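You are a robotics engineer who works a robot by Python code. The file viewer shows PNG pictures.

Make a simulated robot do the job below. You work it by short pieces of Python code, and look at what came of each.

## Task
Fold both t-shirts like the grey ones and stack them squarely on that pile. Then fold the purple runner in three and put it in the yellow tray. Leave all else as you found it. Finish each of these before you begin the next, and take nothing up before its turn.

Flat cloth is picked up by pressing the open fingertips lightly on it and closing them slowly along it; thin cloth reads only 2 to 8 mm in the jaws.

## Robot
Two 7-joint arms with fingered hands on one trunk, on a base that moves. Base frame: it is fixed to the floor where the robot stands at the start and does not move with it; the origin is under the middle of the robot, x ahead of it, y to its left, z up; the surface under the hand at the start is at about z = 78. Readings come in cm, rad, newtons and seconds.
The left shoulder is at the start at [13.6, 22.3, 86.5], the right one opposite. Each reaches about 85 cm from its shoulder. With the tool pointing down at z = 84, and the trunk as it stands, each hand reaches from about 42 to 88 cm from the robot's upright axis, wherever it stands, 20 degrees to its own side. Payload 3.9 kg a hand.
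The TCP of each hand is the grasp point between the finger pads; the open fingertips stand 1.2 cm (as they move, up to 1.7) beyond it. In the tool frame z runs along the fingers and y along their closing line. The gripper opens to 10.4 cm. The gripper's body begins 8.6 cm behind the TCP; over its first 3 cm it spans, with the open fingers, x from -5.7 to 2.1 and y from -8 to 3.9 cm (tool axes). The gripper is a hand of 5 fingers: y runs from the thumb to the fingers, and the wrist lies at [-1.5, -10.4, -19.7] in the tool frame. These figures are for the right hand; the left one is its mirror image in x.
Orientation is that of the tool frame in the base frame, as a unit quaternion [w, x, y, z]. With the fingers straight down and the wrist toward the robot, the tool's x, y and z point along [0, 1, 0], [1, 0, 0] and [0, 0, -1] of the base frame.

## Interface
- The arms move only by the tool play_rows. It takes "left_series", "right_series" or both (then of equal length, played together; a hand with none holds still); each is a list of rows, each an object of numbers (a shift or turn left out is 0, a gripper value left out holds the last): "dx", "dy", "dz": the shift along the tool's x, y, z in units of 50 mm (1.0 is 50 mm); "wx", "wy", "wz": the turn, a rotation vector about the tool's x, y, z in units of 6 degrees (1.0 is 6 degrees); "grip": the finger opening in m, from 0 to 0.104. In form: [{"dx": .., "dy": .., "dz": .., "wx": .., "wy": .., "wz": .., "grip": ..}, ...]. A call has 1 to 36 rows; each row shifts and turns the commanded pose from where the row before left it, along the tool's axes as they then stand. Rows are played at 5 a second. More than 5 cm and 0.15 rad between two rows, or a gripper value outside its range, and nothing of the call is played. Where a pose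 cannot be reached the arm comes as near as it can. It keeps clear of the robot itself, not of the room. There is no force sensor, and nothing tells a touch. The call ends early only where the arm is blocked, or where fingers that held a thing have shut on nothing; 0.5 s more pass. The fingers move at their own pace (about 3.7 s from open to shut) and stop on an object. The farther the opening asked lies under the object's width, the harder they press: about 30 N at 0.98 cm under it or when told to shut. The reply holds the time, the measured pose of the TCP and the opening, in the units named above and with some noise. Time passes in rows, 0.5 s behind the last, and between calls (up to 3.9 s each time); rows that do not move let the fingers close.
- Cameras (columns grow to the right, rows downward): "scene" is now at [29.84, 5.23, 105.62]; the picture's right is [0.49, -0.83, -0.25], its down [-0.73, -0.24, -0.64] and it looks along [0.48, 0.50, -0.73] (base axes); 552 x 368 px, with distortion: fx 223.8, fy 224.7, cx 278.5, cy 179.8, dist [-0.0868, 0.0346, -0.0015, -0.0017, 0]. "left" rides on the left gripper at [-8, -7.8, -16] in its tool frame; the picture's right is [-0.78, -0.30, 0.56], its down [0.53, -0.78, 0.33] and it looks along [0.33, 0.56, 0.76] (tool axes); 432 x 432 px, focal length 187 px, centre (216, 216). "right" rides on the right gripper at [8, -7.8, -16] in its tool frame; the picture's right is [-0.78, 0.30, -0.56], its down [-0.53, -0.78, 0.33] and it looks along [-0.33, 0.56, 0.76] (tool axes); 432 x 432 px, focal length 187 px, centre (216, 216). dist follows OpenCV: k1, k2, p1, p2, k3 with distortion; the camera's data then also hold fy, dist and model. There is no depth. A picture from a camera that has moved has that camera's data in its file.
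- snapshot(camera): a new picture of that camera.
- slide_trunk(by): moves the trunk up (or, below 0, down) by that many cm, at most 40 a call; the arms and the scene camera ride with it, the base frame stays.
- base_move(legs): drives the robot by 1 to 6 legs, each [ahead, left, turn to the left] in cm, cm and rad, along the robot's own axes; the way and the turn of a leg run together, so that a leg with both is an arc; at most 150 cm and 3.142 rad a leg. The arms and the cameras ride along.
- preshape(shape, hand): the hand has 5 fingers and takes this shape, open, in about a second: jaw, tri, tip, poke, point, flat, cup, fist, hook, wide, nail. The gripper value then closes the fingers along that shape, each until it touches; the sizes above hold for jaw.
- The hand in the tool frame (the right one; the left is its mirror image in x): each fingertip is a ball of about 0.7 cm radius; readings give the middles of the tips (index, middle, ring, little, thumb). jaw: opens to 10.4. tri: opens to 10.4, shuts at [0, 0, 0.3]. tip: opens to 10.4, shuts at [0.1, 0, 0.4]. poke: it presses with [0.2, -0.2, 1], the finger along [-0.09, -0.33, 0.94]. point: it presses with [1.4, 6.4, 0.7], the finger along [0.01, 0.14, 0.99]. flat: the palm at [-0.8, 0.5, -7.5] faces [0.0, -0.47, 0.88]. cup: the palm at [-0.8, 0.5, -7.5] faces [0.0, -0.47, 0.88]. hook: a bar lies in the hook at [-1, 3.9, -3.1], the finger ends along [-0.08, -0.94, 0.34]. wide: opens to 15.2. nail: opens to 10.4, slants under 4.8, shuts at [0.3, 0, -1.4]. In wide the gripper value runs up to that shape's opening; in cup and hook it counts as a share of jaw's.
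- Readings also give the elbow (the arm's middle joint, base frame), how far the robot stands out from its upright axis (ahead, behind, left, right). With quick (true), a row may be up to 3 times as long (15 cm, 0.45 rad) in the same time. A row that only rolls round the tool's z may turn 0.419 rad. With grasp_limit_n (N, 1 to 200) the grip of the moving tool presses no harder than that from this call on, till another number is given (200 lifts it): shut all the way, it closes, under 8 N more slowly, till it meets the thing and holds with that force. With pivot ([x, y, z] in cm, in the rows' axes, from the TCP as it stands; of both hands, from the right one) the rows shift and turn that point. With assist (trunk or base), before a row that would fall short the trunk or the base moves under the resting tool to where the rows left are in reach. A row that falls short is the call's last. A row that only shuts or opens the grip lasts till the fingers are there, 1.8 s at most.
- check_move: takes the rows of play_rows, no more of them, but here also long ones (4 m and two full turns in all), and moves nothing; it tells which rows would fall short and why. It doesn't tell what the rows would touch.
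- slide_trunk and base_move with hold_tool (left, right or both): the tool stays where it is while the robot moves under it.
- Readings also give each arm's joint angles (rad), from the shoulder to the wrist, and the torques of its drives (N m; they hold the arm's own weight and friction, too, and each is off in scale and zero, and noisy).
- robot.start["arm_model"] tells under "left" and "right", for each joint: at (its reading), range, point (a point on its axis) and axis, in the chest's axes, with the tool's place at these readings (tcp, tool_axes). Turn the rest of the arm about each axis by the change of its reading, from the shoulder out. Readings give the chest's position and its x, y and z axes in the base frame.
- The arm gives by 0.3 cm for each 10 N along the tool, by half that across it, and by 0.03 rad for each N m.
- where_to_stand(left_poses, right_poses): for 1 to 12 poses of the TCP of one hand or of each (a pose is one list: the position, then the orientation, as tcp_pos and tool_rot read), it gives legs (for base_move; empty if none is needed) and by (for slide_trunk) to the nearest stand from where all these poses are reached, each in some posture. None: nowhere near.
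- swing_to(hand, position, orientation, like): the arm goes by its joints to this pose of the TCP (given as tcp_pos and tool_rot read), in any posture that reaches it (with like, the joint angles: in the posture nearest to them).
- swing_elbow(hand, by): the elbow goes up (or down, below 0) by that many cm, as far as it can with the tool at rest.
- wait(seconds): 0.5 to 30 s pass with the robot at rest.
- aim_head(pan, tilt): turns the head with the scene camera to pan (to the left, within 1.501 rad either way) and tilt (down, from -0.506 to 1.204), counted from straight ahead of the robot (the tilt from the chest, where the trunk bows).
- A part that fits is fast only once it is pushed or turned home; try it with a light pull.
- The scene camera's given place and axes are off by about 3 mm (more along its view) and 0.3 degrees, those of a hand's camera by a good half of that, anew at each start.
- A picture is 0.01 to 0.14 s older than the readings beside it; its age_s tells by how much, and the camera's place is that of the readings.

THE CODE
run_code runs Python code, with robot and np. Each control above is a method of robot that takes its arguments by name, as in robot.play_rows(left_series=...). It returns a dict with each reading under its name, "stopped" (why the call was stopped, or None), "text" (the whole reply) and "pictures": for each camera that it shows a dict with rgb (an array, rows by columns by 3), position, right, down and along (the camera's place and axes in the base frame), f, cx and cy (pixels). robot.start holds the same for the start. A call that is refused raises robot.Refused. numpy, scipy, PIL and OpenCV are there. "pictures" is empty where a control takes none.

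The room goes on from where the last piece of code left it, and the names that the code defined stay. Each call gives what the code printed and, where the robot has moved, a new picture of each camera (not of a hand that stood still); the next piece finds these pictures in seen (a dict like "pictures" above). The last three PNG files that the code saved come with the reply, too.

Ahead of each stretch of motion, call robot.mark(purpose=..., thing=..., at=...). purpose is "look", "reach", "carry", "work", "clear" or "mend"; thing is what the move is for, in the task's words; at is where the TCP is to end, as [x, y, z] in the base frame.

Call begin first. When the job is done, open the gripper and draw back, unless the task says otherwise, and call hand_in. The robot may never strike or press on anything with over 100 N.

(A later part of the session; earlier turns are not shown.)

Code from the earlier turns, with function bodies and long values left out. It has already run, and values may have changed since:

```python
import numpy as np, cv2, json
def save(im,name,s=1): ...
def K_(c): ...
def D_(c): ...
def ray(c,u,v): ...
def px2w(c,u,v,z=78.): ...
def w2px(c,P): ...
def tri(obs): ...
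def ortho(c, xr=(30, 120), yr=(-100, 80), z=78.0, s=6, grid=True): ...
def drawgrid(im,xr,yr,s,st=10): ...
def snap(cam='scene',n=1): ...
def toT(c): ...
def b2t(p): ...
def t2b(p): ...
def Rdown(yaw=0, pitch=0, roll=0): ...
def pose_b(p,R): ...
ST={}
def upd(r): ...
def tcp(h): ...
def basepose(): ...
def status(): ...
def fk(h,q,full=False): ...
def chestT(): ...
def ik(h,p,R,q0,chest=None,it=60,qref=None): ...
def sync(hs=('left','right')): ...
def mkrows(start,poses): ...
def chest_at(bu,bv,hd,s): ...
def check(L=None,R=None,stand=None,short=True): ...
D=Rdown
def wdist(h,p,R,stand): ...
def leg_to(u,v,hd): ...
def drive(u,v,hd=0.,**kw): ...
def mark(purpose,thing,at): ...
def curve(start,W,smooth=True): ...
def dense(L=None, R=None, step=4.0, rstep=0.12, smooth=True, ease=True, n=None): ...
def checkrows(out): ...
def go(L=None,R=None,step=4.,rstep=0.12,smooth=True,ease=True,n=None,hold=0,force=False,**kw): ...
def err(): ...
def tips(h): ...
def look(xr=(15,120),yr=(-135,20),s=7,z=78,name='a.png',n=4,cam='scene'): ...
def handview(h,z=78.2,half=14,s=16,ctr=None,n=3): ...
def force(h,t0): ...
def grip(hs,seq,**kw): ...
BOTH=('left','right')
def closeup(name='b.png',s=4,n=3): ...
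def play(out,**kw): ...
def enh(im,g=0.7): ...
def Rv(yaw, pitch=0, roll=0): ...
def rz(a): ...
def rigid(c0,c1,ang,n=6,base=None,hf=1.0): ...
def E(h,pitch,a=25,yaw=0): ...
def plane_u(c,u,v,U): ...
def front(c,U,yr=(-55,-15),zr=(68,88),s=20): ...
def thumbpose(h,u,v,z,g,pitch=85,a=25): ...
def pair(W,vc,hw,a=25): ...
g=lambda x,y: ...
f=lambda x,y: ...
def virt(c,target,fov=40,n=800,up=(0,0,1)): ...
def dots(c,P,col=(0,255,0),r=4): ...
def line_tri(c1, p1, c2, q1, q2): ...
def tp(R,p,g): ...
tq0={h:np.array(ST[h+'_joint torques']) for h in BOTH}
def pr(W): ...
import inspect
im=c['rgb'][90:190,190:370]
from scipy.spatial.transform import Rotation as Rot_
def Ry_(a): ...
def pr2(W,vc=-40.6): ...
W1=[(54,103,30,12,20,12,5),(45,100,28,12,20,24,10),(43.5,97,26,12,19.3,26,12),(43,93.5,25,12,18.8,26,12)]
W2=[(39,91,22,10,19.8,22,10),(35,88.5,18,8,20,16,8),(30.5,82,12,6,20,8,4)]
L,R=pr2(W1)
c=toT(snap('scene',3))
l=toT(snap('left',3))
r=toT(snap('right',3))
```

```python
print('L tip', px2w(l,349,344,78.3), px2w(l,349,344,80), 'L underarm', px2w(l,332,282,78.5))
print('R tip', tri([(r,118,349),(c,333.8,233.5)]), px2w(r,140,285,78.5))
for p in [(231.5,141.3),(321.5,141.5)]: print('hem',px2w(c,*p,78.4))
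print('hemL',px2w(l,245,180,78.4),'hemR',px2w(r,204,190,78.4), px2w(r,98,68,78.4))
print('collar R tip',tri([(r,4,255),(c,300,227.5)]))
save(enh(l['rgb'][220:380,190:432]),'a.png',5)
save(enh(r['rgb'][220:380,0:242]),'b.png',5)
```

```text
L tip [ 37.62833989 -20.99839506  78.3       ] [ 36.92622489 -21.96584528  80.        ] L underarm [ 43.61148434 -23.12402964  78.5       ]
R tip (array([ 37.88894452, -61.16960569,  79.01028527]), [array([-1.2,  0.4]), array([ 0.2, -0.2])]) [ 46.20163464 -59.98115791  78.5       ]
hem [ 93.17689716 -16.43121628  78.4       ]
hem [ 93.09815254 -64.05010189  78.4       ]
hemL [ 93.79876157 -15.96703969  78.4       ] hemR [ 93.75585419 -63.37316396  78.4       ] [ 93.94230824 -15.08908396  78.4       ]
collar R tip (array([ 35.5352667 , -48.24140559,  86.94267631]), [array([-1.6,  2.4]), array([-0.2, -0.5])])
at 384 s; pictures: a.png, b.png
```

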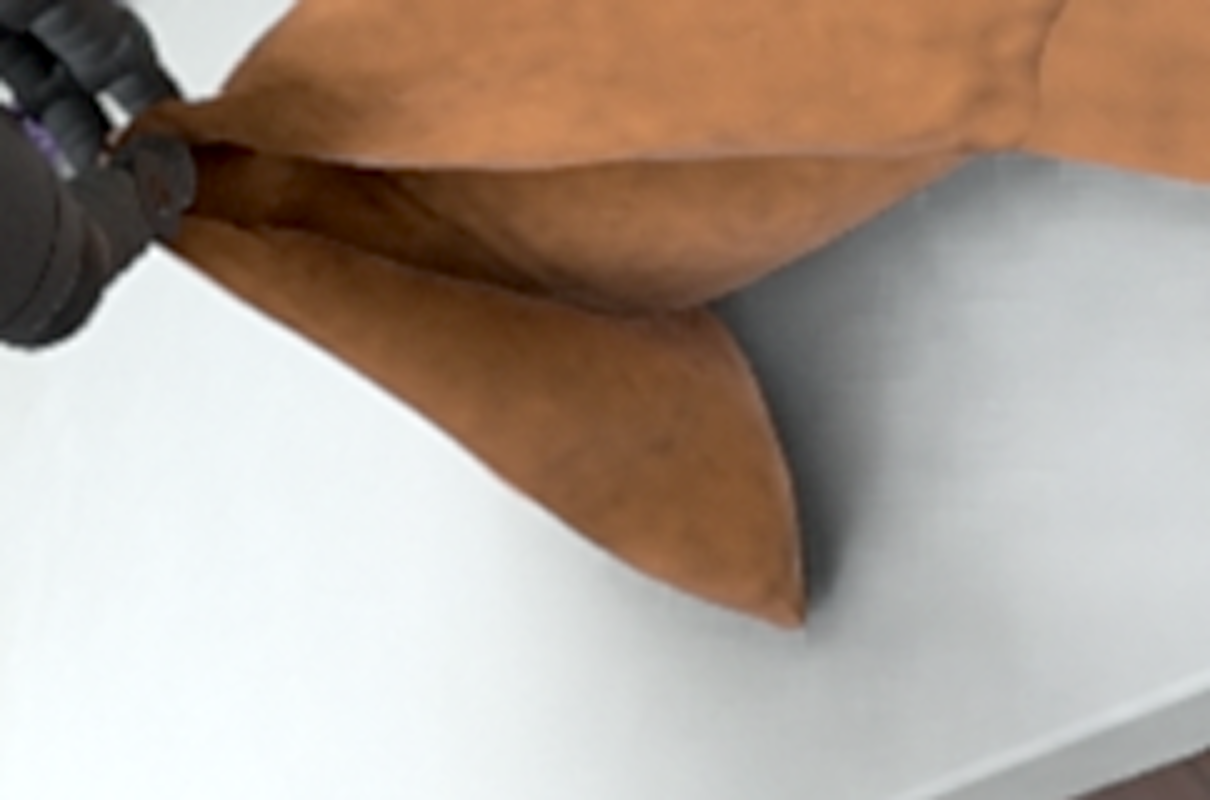

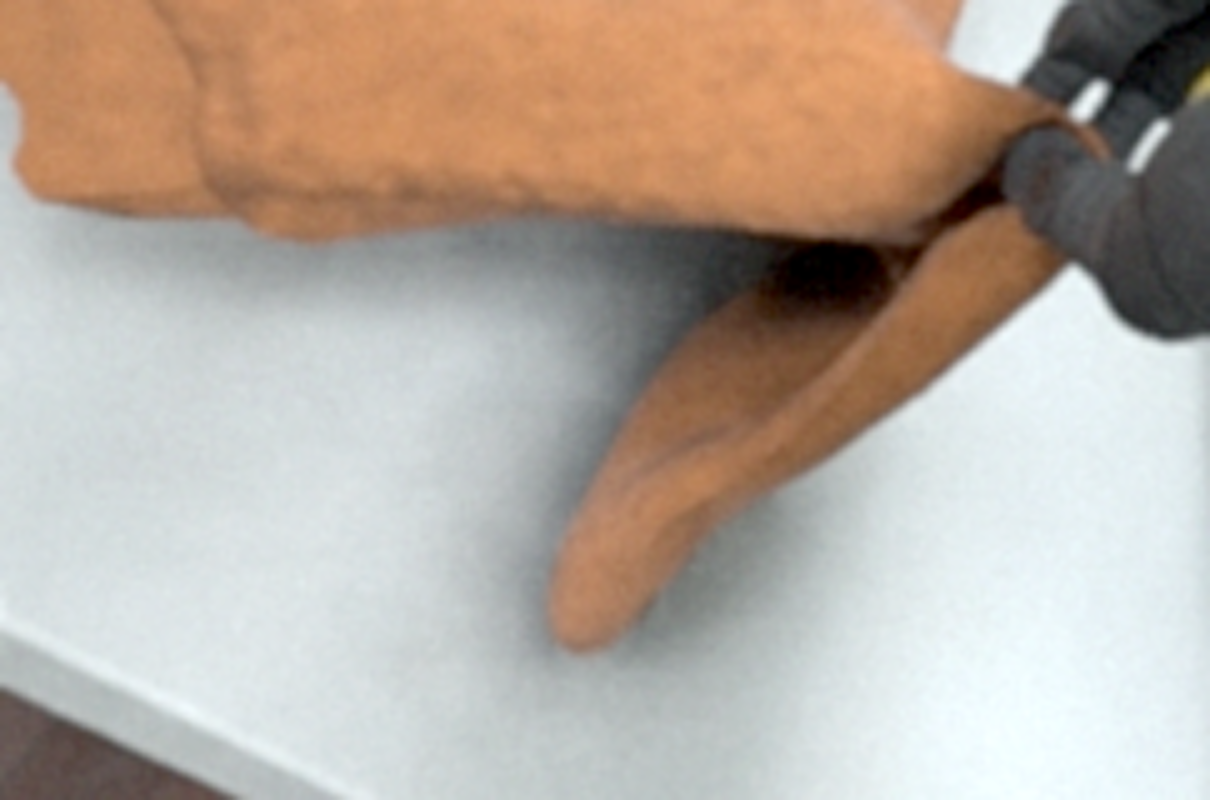

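```python
W=[(41.8,91.7,23,12,16.6,18,10),(39.8,89,20,12,14.6,10,8),(38,86,18,12,14.0,8,8)]
L,R=pr2(W,vc=-40.4)
go(L,R,step=2.0)
status()
c=toT(snap('scene',3)); l=toT(snap('left',3)); r=toT(snap('right',3))
save(enh(c['rgb'][110:280,150:410]),'a.png',5)
save(enh(np.concatenate([l['rgb'],r['rgb']],1)),'b.png',2)
```

```text
t 386.4 stopped None base [-1.0892e+01 -4.1698e+01  5.0000e-03] chest [-13.6 -41.5 127.4] bow 0.0 trunk [-38.8, 0.3] out [53.0, 30.0, 42.0, 42.0] head [-0.002, 0.798]
left [ 37.86 -26.37  86.02] z [ 0.33  0.08 -0.94] y [ 0.93 -0.2   0.31] grip 0.73 elbow [-3. -7. 98.] q [ 0.18  0.41 -0.57  1.85 -0.13 -0.96  0.54]
right [ 37.84 -54.41  86.03] z [ 0.33 -0.07 -0.94] y [0.93 0.2  0.31] grip 0.53 elbow [ -2. -75.  98.] q [ 0.22  0.4  -0.65  1.84 -0.18 -0.99  0.62]
at 386 s; pictures: scene, right, left, a.png, b.png
```

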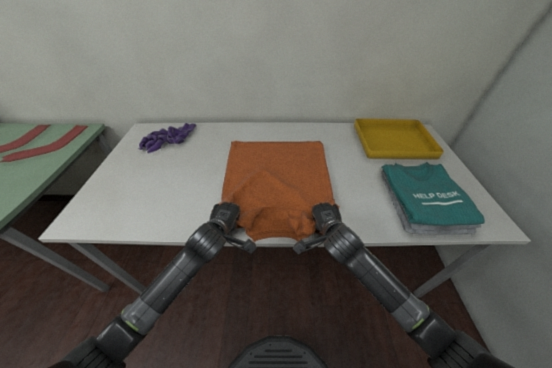

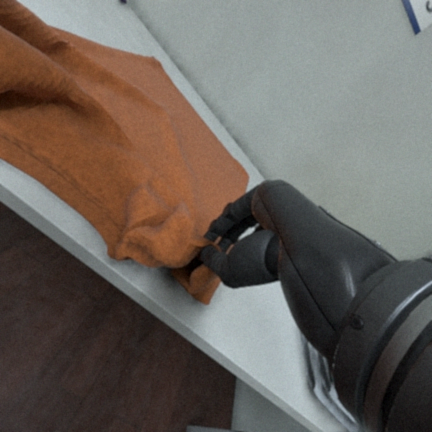

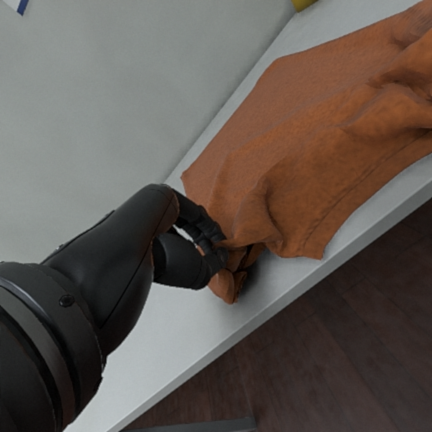

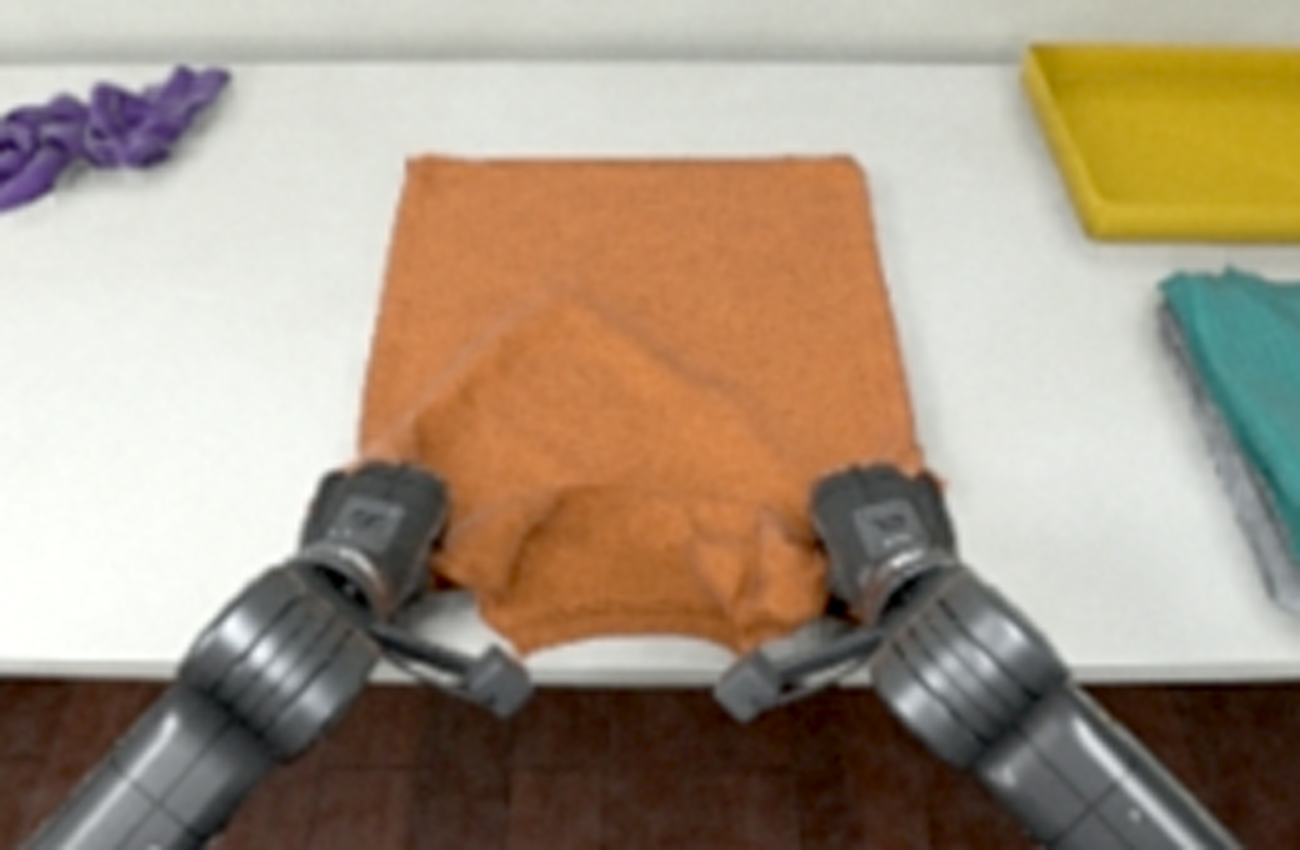

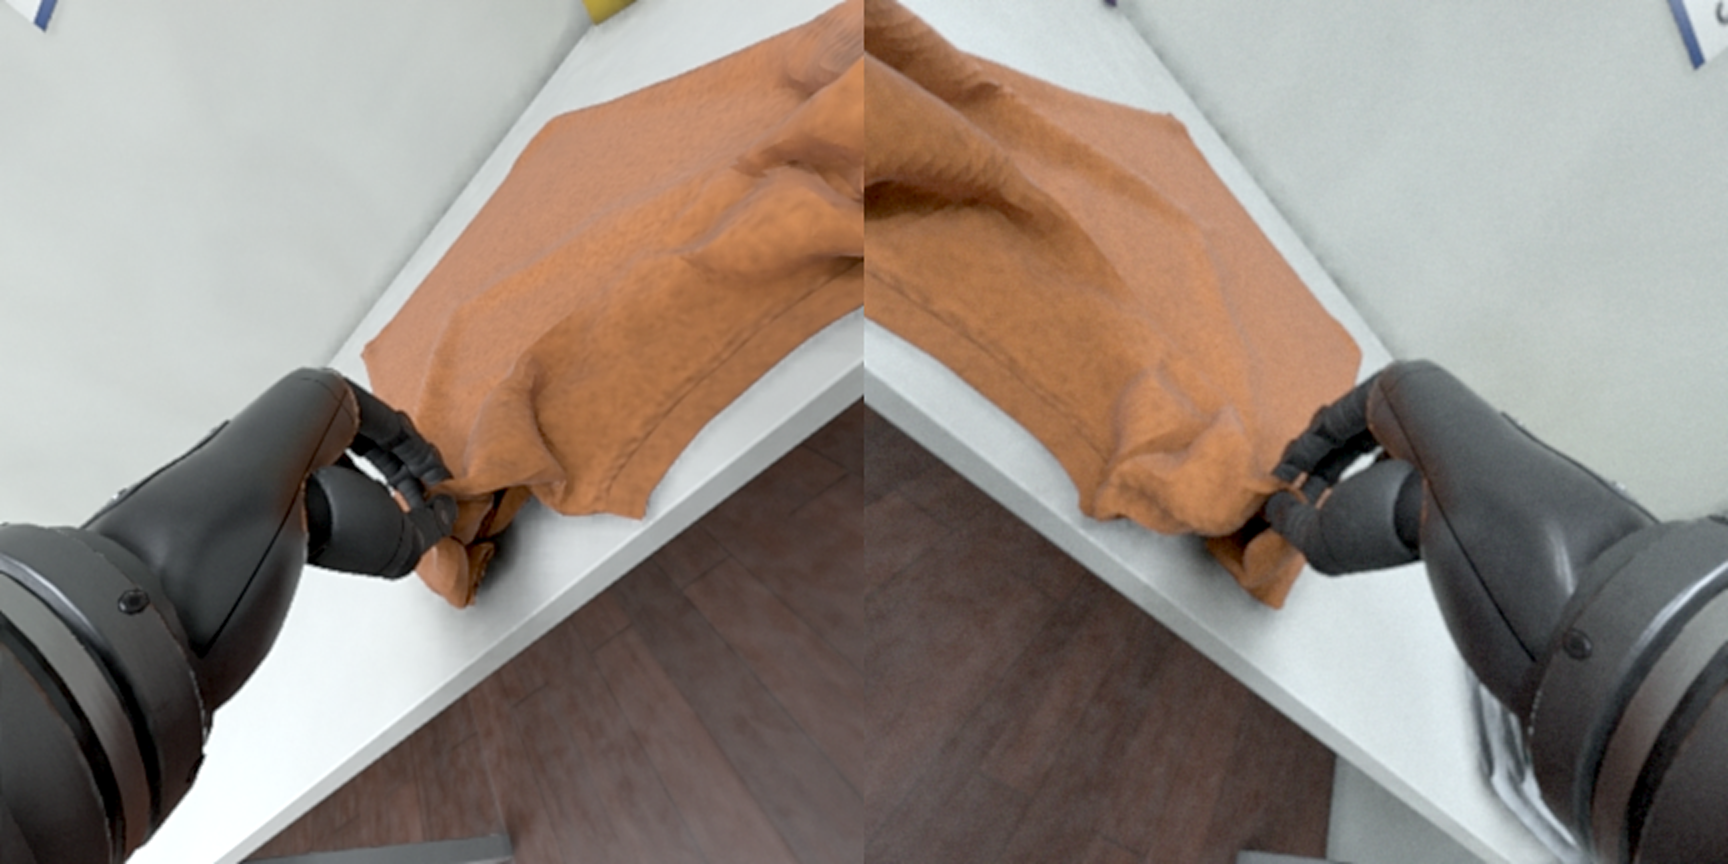

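```python
save(enh(l['rgb'][200:330,170:340]),'a.png',7)
save(enh(r['rgb'][200:330,90:260]),'b.png',7)
print('L', [np.round(px2w(l,*p,79),1) for p in [(232,303),(246,275),(262,250),(322,259)]])
print('R', [np.round(px2w(r,*p,79),1) for p in [(208,304),(172,272),(110,257)]])
print(px2w(c,338,206.5,78.5), px2w(c,219,203.5,78.5))
```

```text
L [array([ 37.3, -21.1,  79. ]), array([ 39.1, -24.5,  79. ]), array([ 40.4, -28.1,  79. ]), array([ 34.6, -32.8,  79. ])]
R [array([ 38. , -61.2,  79. ]), array([ 38.1, -54.5,  79. ]), array([ 34.8, -48. ,  79. ])]
[ 50.16487948 -64.89673996  78.5       ] [ 51.60592947 -17.59798811  78.5       ]
at 386 s; pictures: a.png, b.png
```

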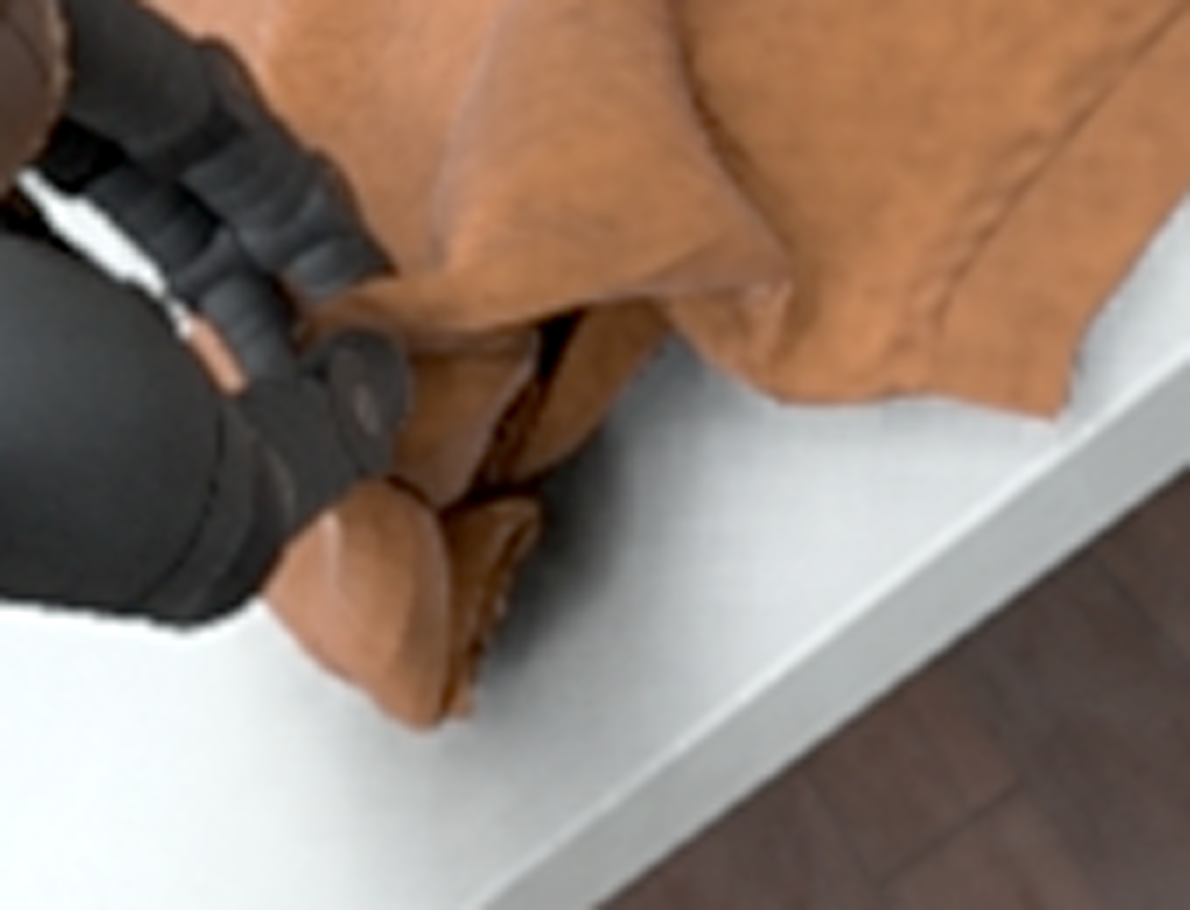

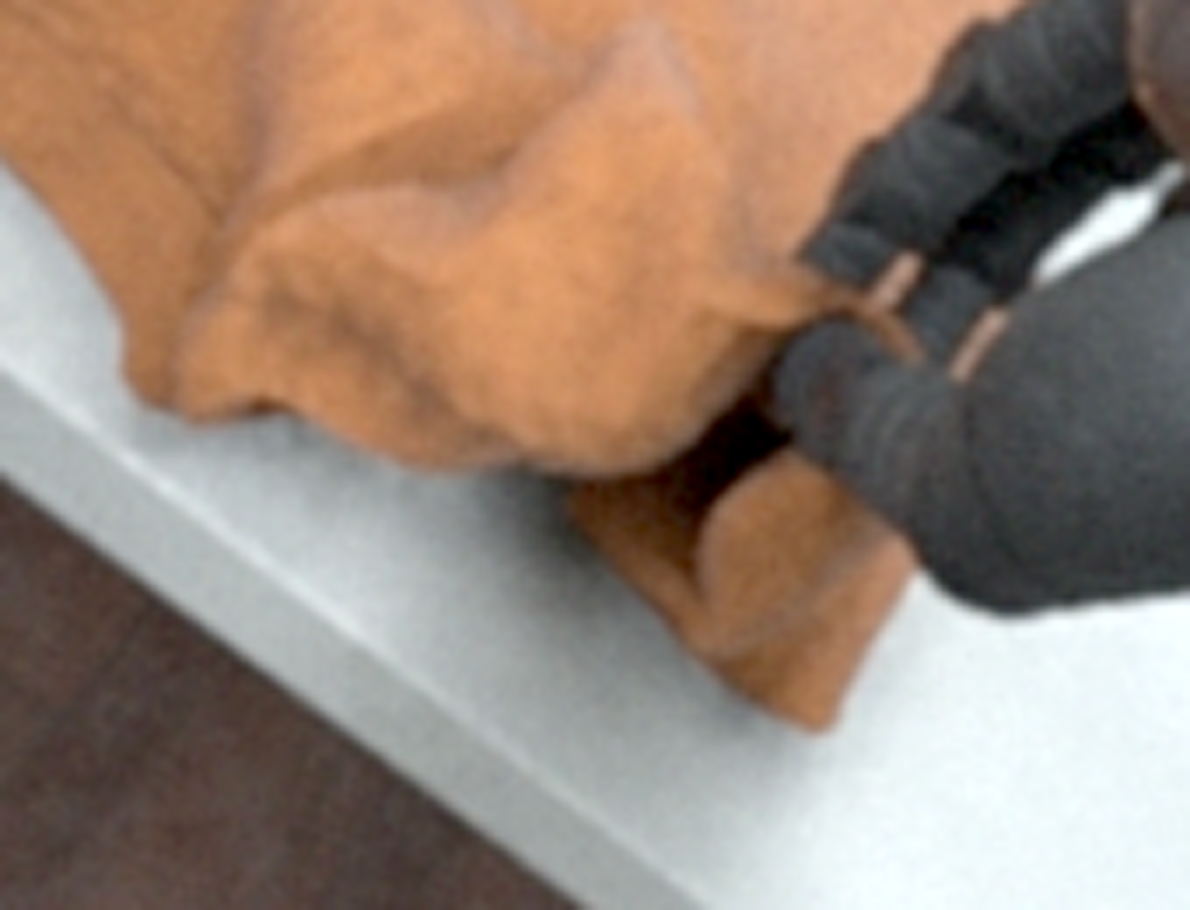

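```python
W=[(38.2,86.3,15,24,12.0,0,0),(38.3,85,12,34,10.5,-5,-5),(38.3,83,10,38,10.0,-8,-8)]
L,R=pr2(W,vc=-40.6)
print(check(L,R))
go(L,R,step=2.0)
status()
c=toT(snap('scene',3)); l=toT(snap('left',3)); r=toT(snap('right',3))
save(enh(c['rgb'][110:280,150:410]),'a.png',5)
save(enh(np.concatenate([l['rgb'],r['rgb']],1)),'b.png',2)
```

```text
every row is in reach
t 389.2 stopped None base [-1.0892e+01 -4.1698e+01  5.0000e-03] chest [-13.5 -41.4 127.4] bow 0.1 trunk [-38.8, 0.3] out [54.0, 30.0, 48.0, 47.0] head [-0.002, 0.798]
left [ 38.15 -30.59  83.05] z [ 0.05 -0.21 -0.98] y [ 0.78 -0.6   0.17] grip 0.73 elbow [  5.  -2. 104.] q [ 0.52  0.61 -0.87  1.55  0.95 -0.68 -0.06]
right [ 38.13 -50.54  83.07] z [ 0.05  0.21 -0.98] y [0.78 0.61 0.17] grip 0.45 elbow [  6. -81. 104.] q [ 0.55  0.6  -0.93  1.55  0.9  -0.66  0.03]
at 389 s; pictures: scene, right, left, a.png, b.png
```

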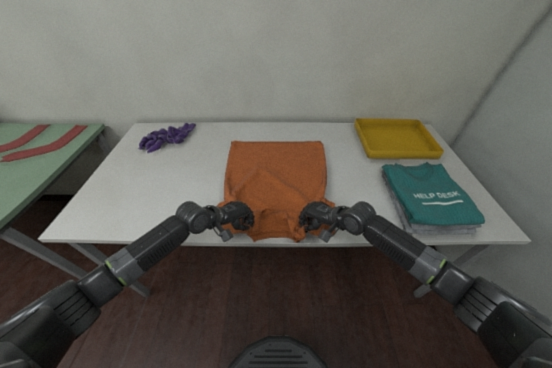

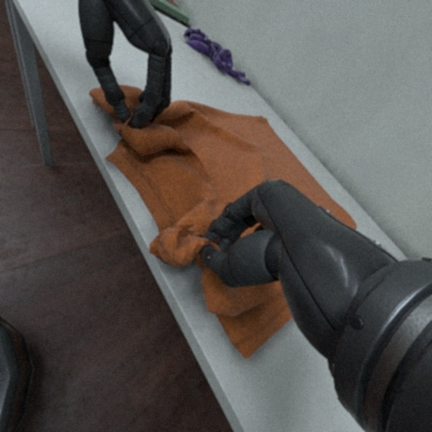

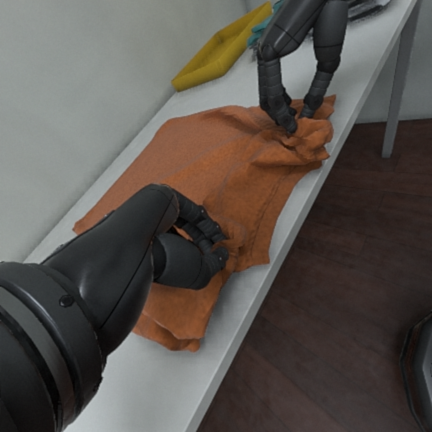

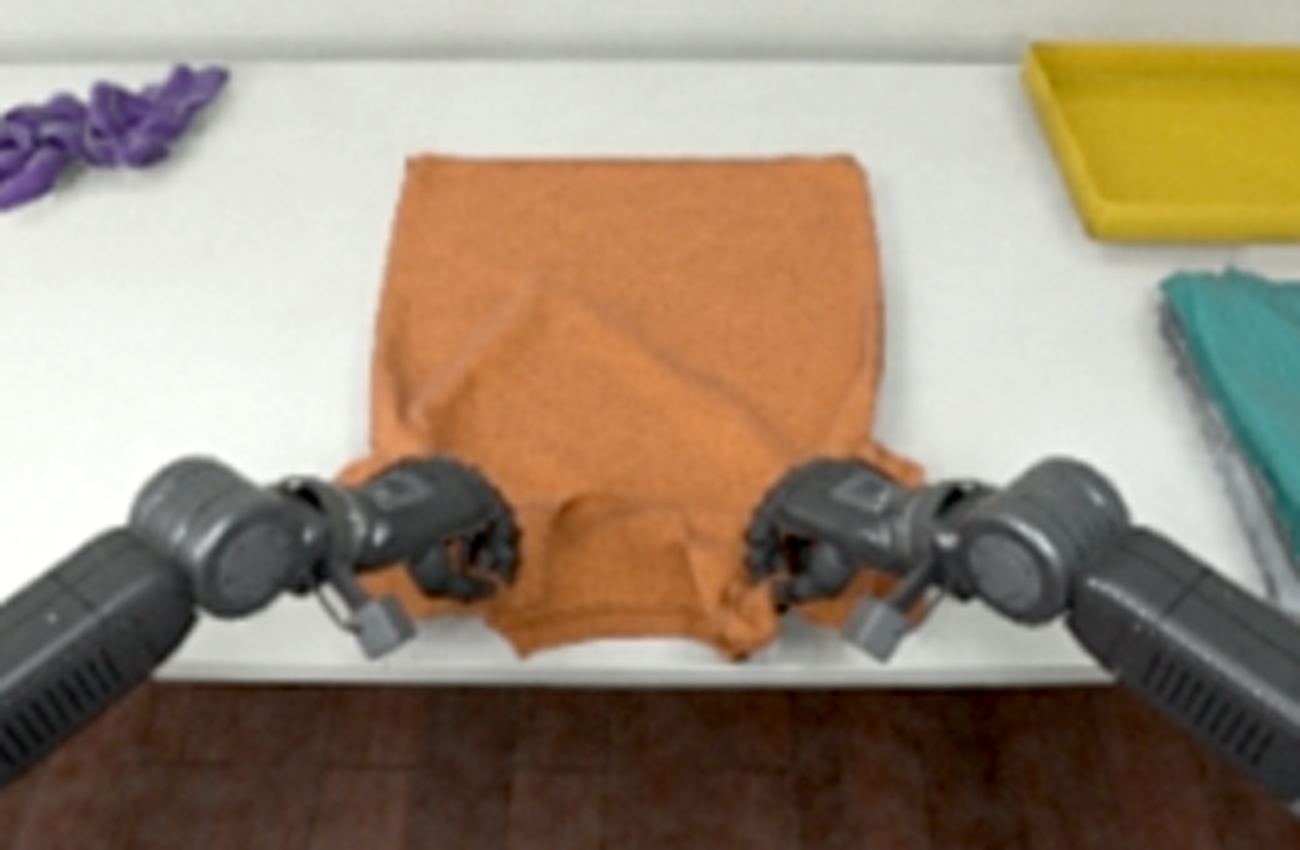

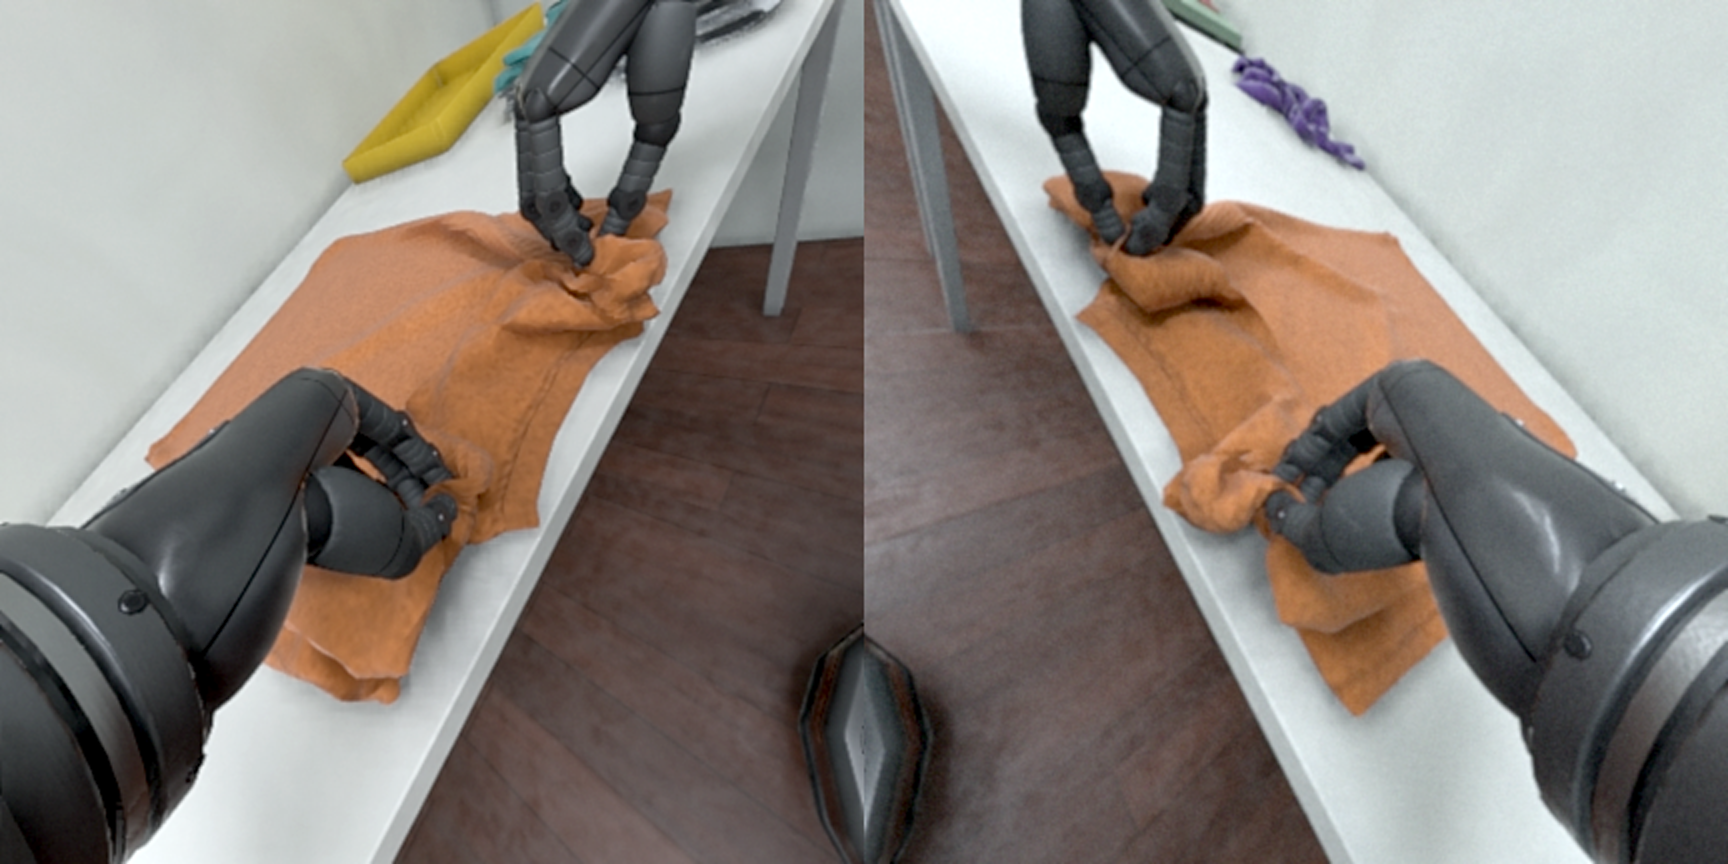

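```python
Rl=D(-42,10)@Ry_(-8); Rr=D(38,10)@Ry_(8)
go([(np.array([39.3,-35.3,83.3]),Rl)],None,step=2.0)
mark('clear','orange t-shirt',(40,-40.6,90))
grip(BOTH,[1.8,3.0])
go([(np.array([39.3,-34.8,87]),Rl,3.4),(np.array([39.5,-26,90.5]),D(-48,5),3.6),(np.array([39.5,-17,90]),D(-50,3),3.6)],
   [(np.array([38.3,-51,87]),Rr,3.4),(np.array([38.8,-57,90.5]),D(46,5),3.6),(np.array([39.5,-65,90]),D(50,3),3.6)],step=3.5)
status()
c=toT(snap('scene',3)); l=toT(snap('left',3)); r=toT(snap('right',3))
save(enh(c['rgb'][110:280,150:410]),'a.png',5)
save(enh(np.concatenate([l['rgb'],r['rgb']],1)),'b.png',2)
```

```text
t 394.6 stopped None base [-1.0892e+01 -4.1698e+01  5.0000e-03] chest [-13.5 -41.5 127.4] bow 0.1 trunk [-38.8, 0.3] out [57.0, 30.0, 54.0, 54.0] head [-0.002, 0.798]
left [ 39.33 -17.01  90.02] z [ 0.03 -0.04 -1.  ] y [ 0.65 -0.76  0.05] grip 3.6 elbow [  5.   5. 111.] q [ 0.67  0.86 -0.8   1.55  1.35 -0.92 -0.51]
right [ 39.43 -65.01  90.06] z [ 0.04  0.04 -1.  ] y [0.64 0.76 0.05] grip 3.39 elbow [  6. -88. 111.] q [ 0.7   0.88 -0.87  1.57  1.35 -0.89 -0.47]
at 395 s; pictures: scene, right, left, a.png, b.png
```

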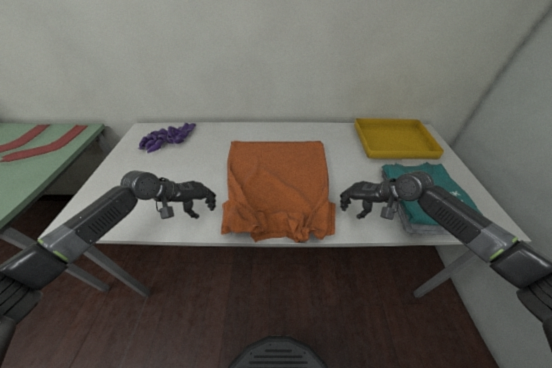

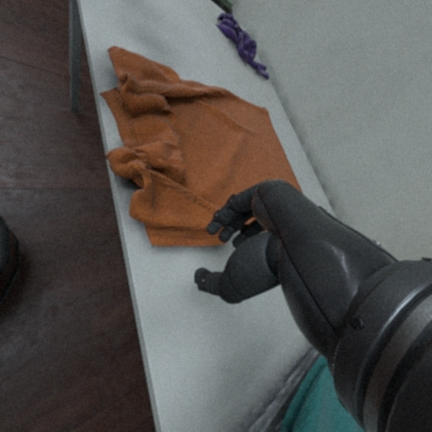

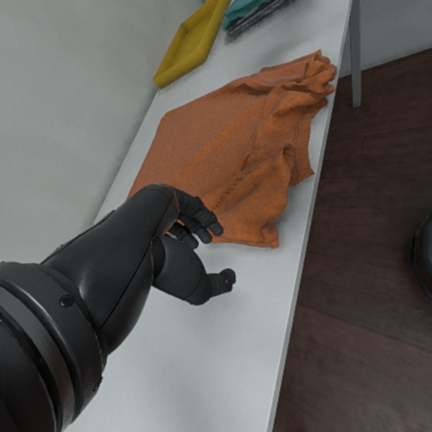

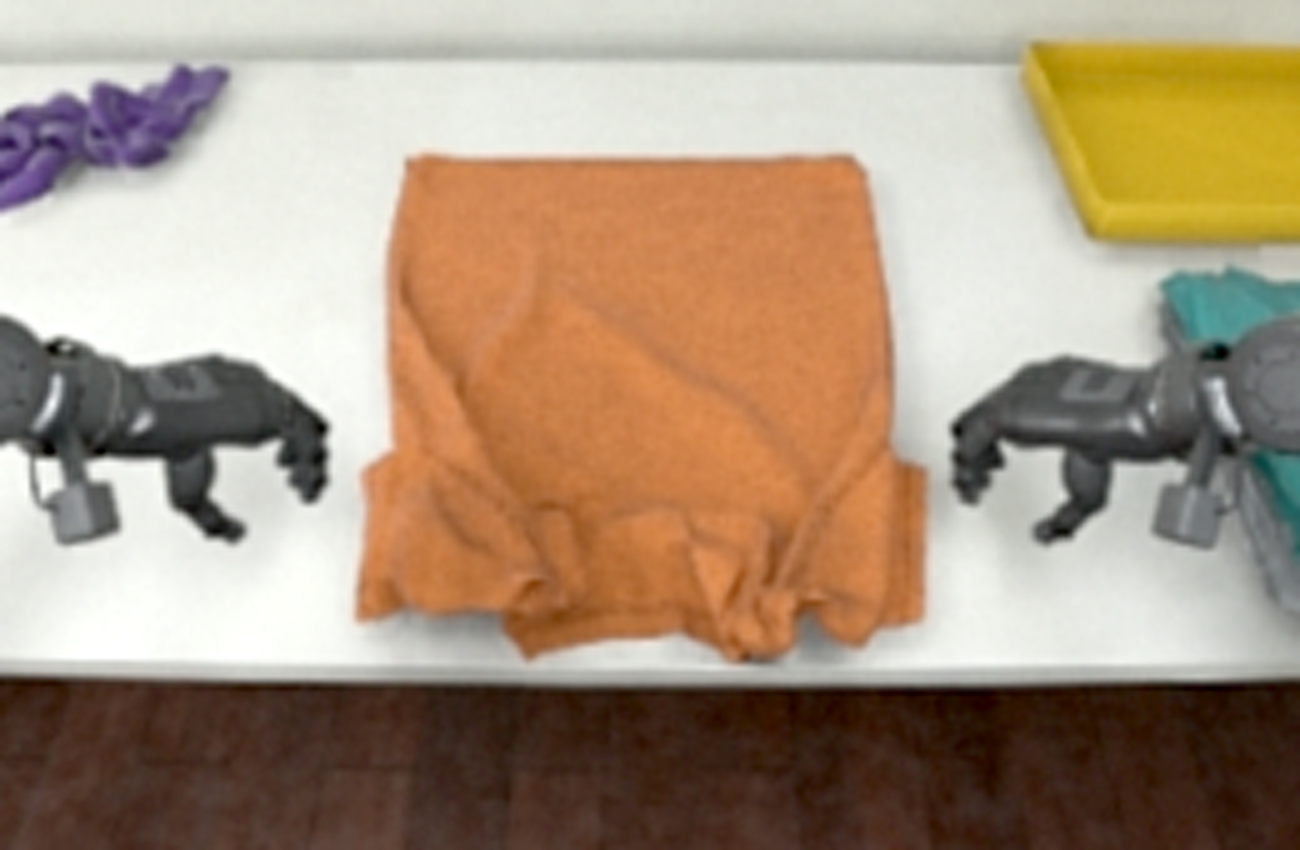

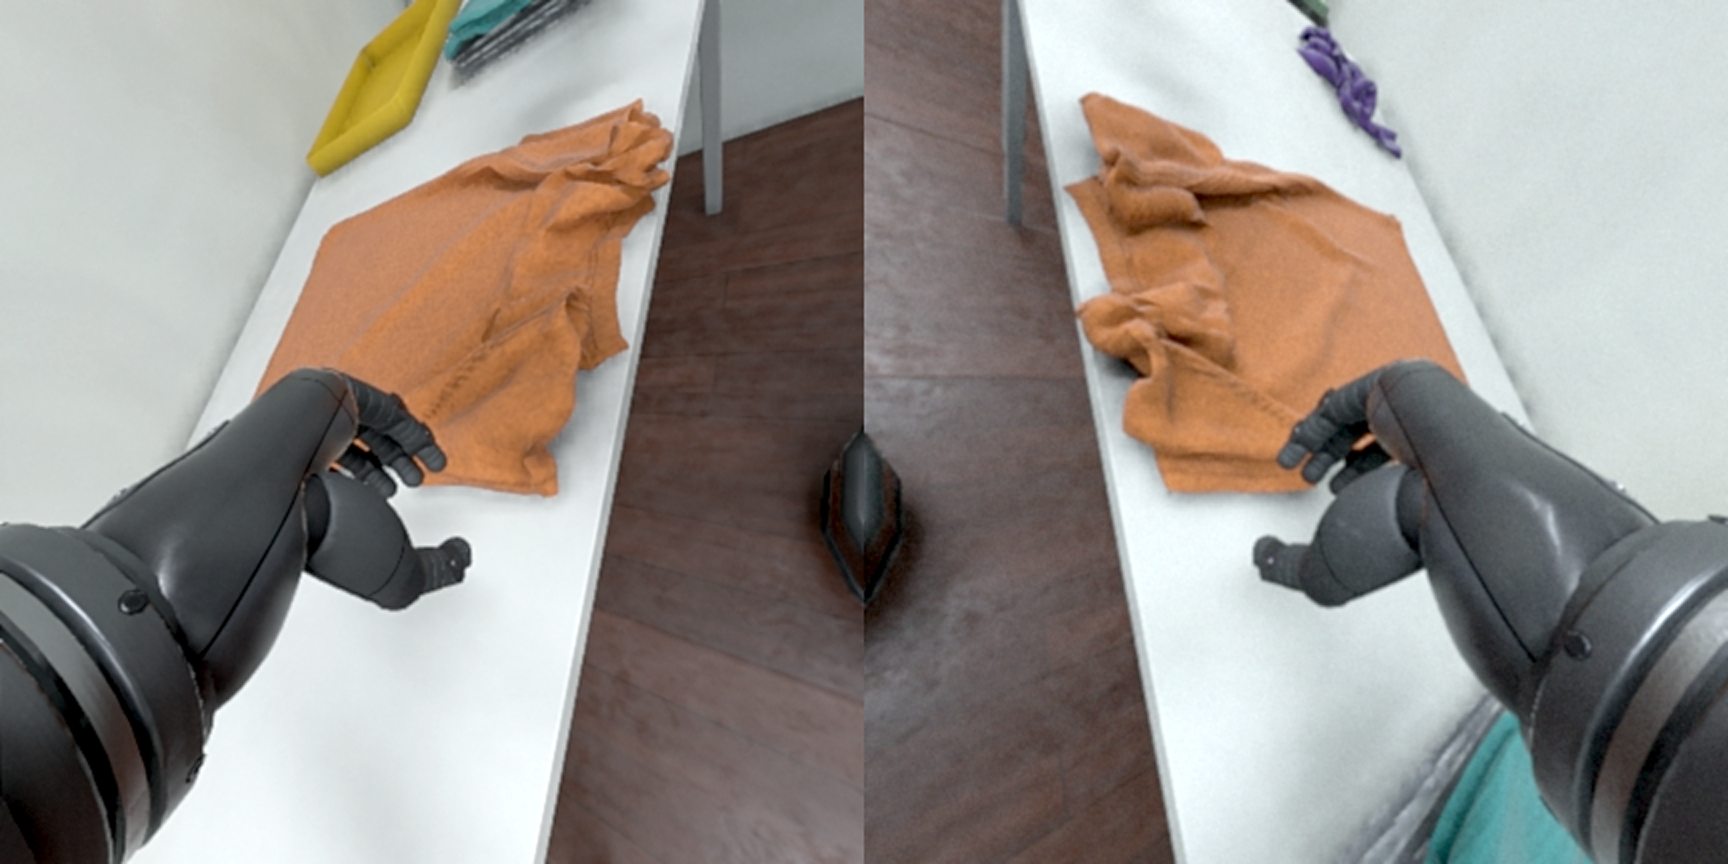

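```python
a=ortho(l,(30,58),(-38,-12),78.5,24); b=ortho(r,(30,58),(-68,-42),78.5,24)
save(enh(np.concatenate([np.array(a),np.array(b)],1)),'a.png')
print('L cuff',[np.round(px2w(l,*p,78.5),1) for p in [(278,247),(212,242)]])
print('R cuff',[np.round(px2w(r,*p,78.5),1) for p in [(152,245),(222,244),(145,227),(205,233)]])
print('scene',[np.round(px2w(c,150+x/5,110+y/5,78.5),1) for x,y in [(358,620),(362,470),(920,620),(925,466)]])
```

```text
L cuff [array([ 38. , -20.8,  78.5]), array([ 50.4, -19.4,  78.5])]
R cuff [array([ 37.9, -61.1,  78.5]), array([ 50.9, -63.4,  78.5]), array([ 37.4, -58.3,  78.5]), array([ 47.8, -60.7,  78.5])]
scene [array([ 37.8, -21.1,  78.5]), array([ 51.3, -19. ,  78.5]), array([ 37.9, -61.2,  78.5]), array([ 51.8, -63.9,  78.5])]
at 395 s; pictures: a.png
```

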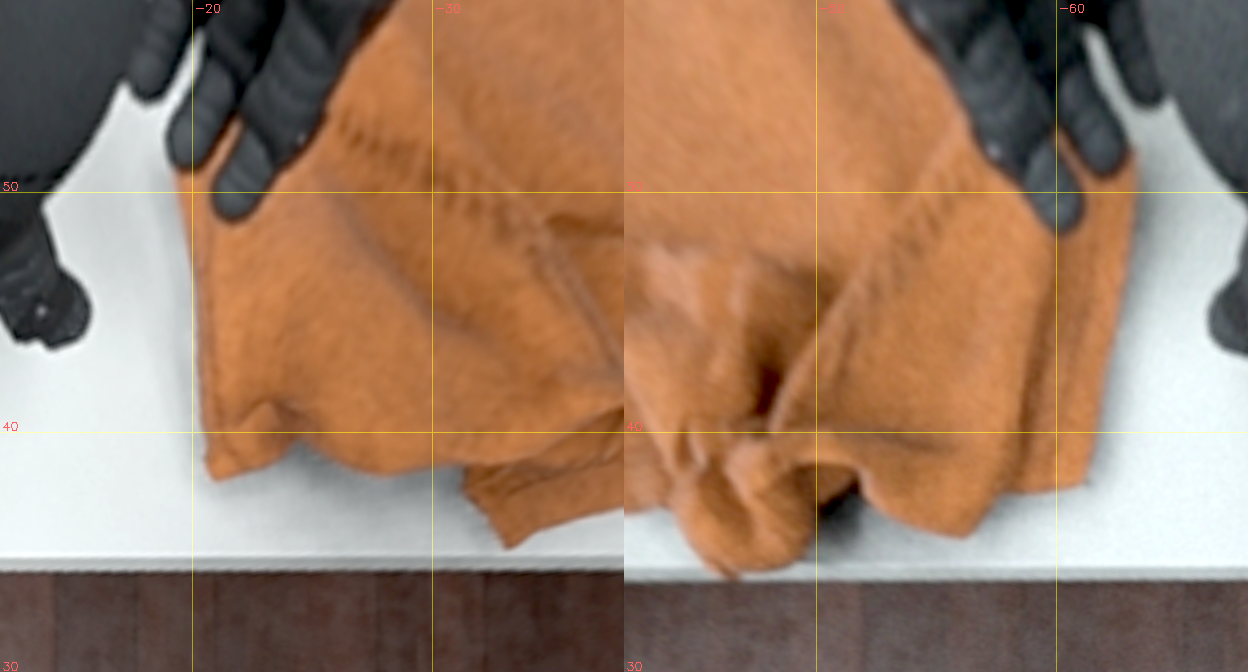

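```python
RL=D(-80,0); RR=D(78,0)
pL=np.array([40.7,-23.7,79.2]); pR=np.array([40.6,-58.4,79.25])
up=np.array([0,0,1.])
Lw=[(pL+up*4.5+np.array([0,1,0]),RL,3.6),(pL+up*1.2,RL,3.6),(pL,RL,3.6)]
Rw=[(pR+up*4.5+np.array([0,-1,0]),RR,3.4),(pR+up*1.2,RR,3.4),(pR,RR,3.4)]
print(check(Lw+[(np.array([43,-10,80.5]),D(-88,0))],Rw+[(np.array([43,-70.5,80.5]),D(88,0))]))
mark('reach','orange t-shirt',(40.7,-23.7,79.2))
go([Lw[0],Lw[1]],[Rw[0],Rw[1]],step=3.0)
tq0={h:np.array(ST['r'][h+'_torques']) if False else None for h in BOTH} if False else tq0
status(); print(err())
print(np.round(tips('left'),1)); print(np.round(tips('right'),1))
l=toT(snap('left',3)); r=toT(snap('right',3))
save(enh(np.concatenate([l['rgb'][170:340,150:320],r['rgb'][170:340,112:282]],1)),'b.png',5)
```

```text
every row is in reach
t 396.8 stopped None base [-1.0892e+01 -4.1698e+01  5.0000e-03] chest [-13.4 -41.5 127.3] bow 0.1 trunk [-38.8, 0.3] out [58.0, 30.0, 44.0, 45.0] head [-0.002, 0.798]
left [ 40.55 -23.75  80.43] z [-0.  0. -1.] y [ 0.17 -0.98 -0.  ] grip 3.6 elbow [ 12.  -5. 107.] q [ 0.78  0.5  -0.9   1.02  1.51 -1.11 -1.25]
right [ 40.44 -58.43  80.49] z [-0.   -0.01 -1.  ] y [ 0.21  0.98 -0.01] grip 3.29 elbow [ 12. -79. 108.] q [ 0.79  0.53 -0.98  1.07  1.54 -1.04 -1.18]
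left meas [ 40.55 -23.75  80.43] meas-cmd [-0.15 -0.05  0.03] rot 0.005 grip 3.6
right meas [ 40.44 -58.43  80.49] meas-cmd [-0.16 -0.03  0.04] rot 0.007 grip 3.29
None
[[ 40.4 -26.2  80. ]
 [ 42.1 -26.1  80. ]
 [ 43.7 -25.7  80.4]
 [ 45.1 -25.7  81.6]
 [ 40.1 -21.1  80.1]]
[[ 40.3 -55.9  80.1]
 [ 42.  -56.2  80.1]
 [ 43.7 -56.6  80.5]
 [ 45.1 -56.8  81.7]
 [ 39.9 -61.   80.2]]
at 397 s; pictures: scene, right, left, b.png
```

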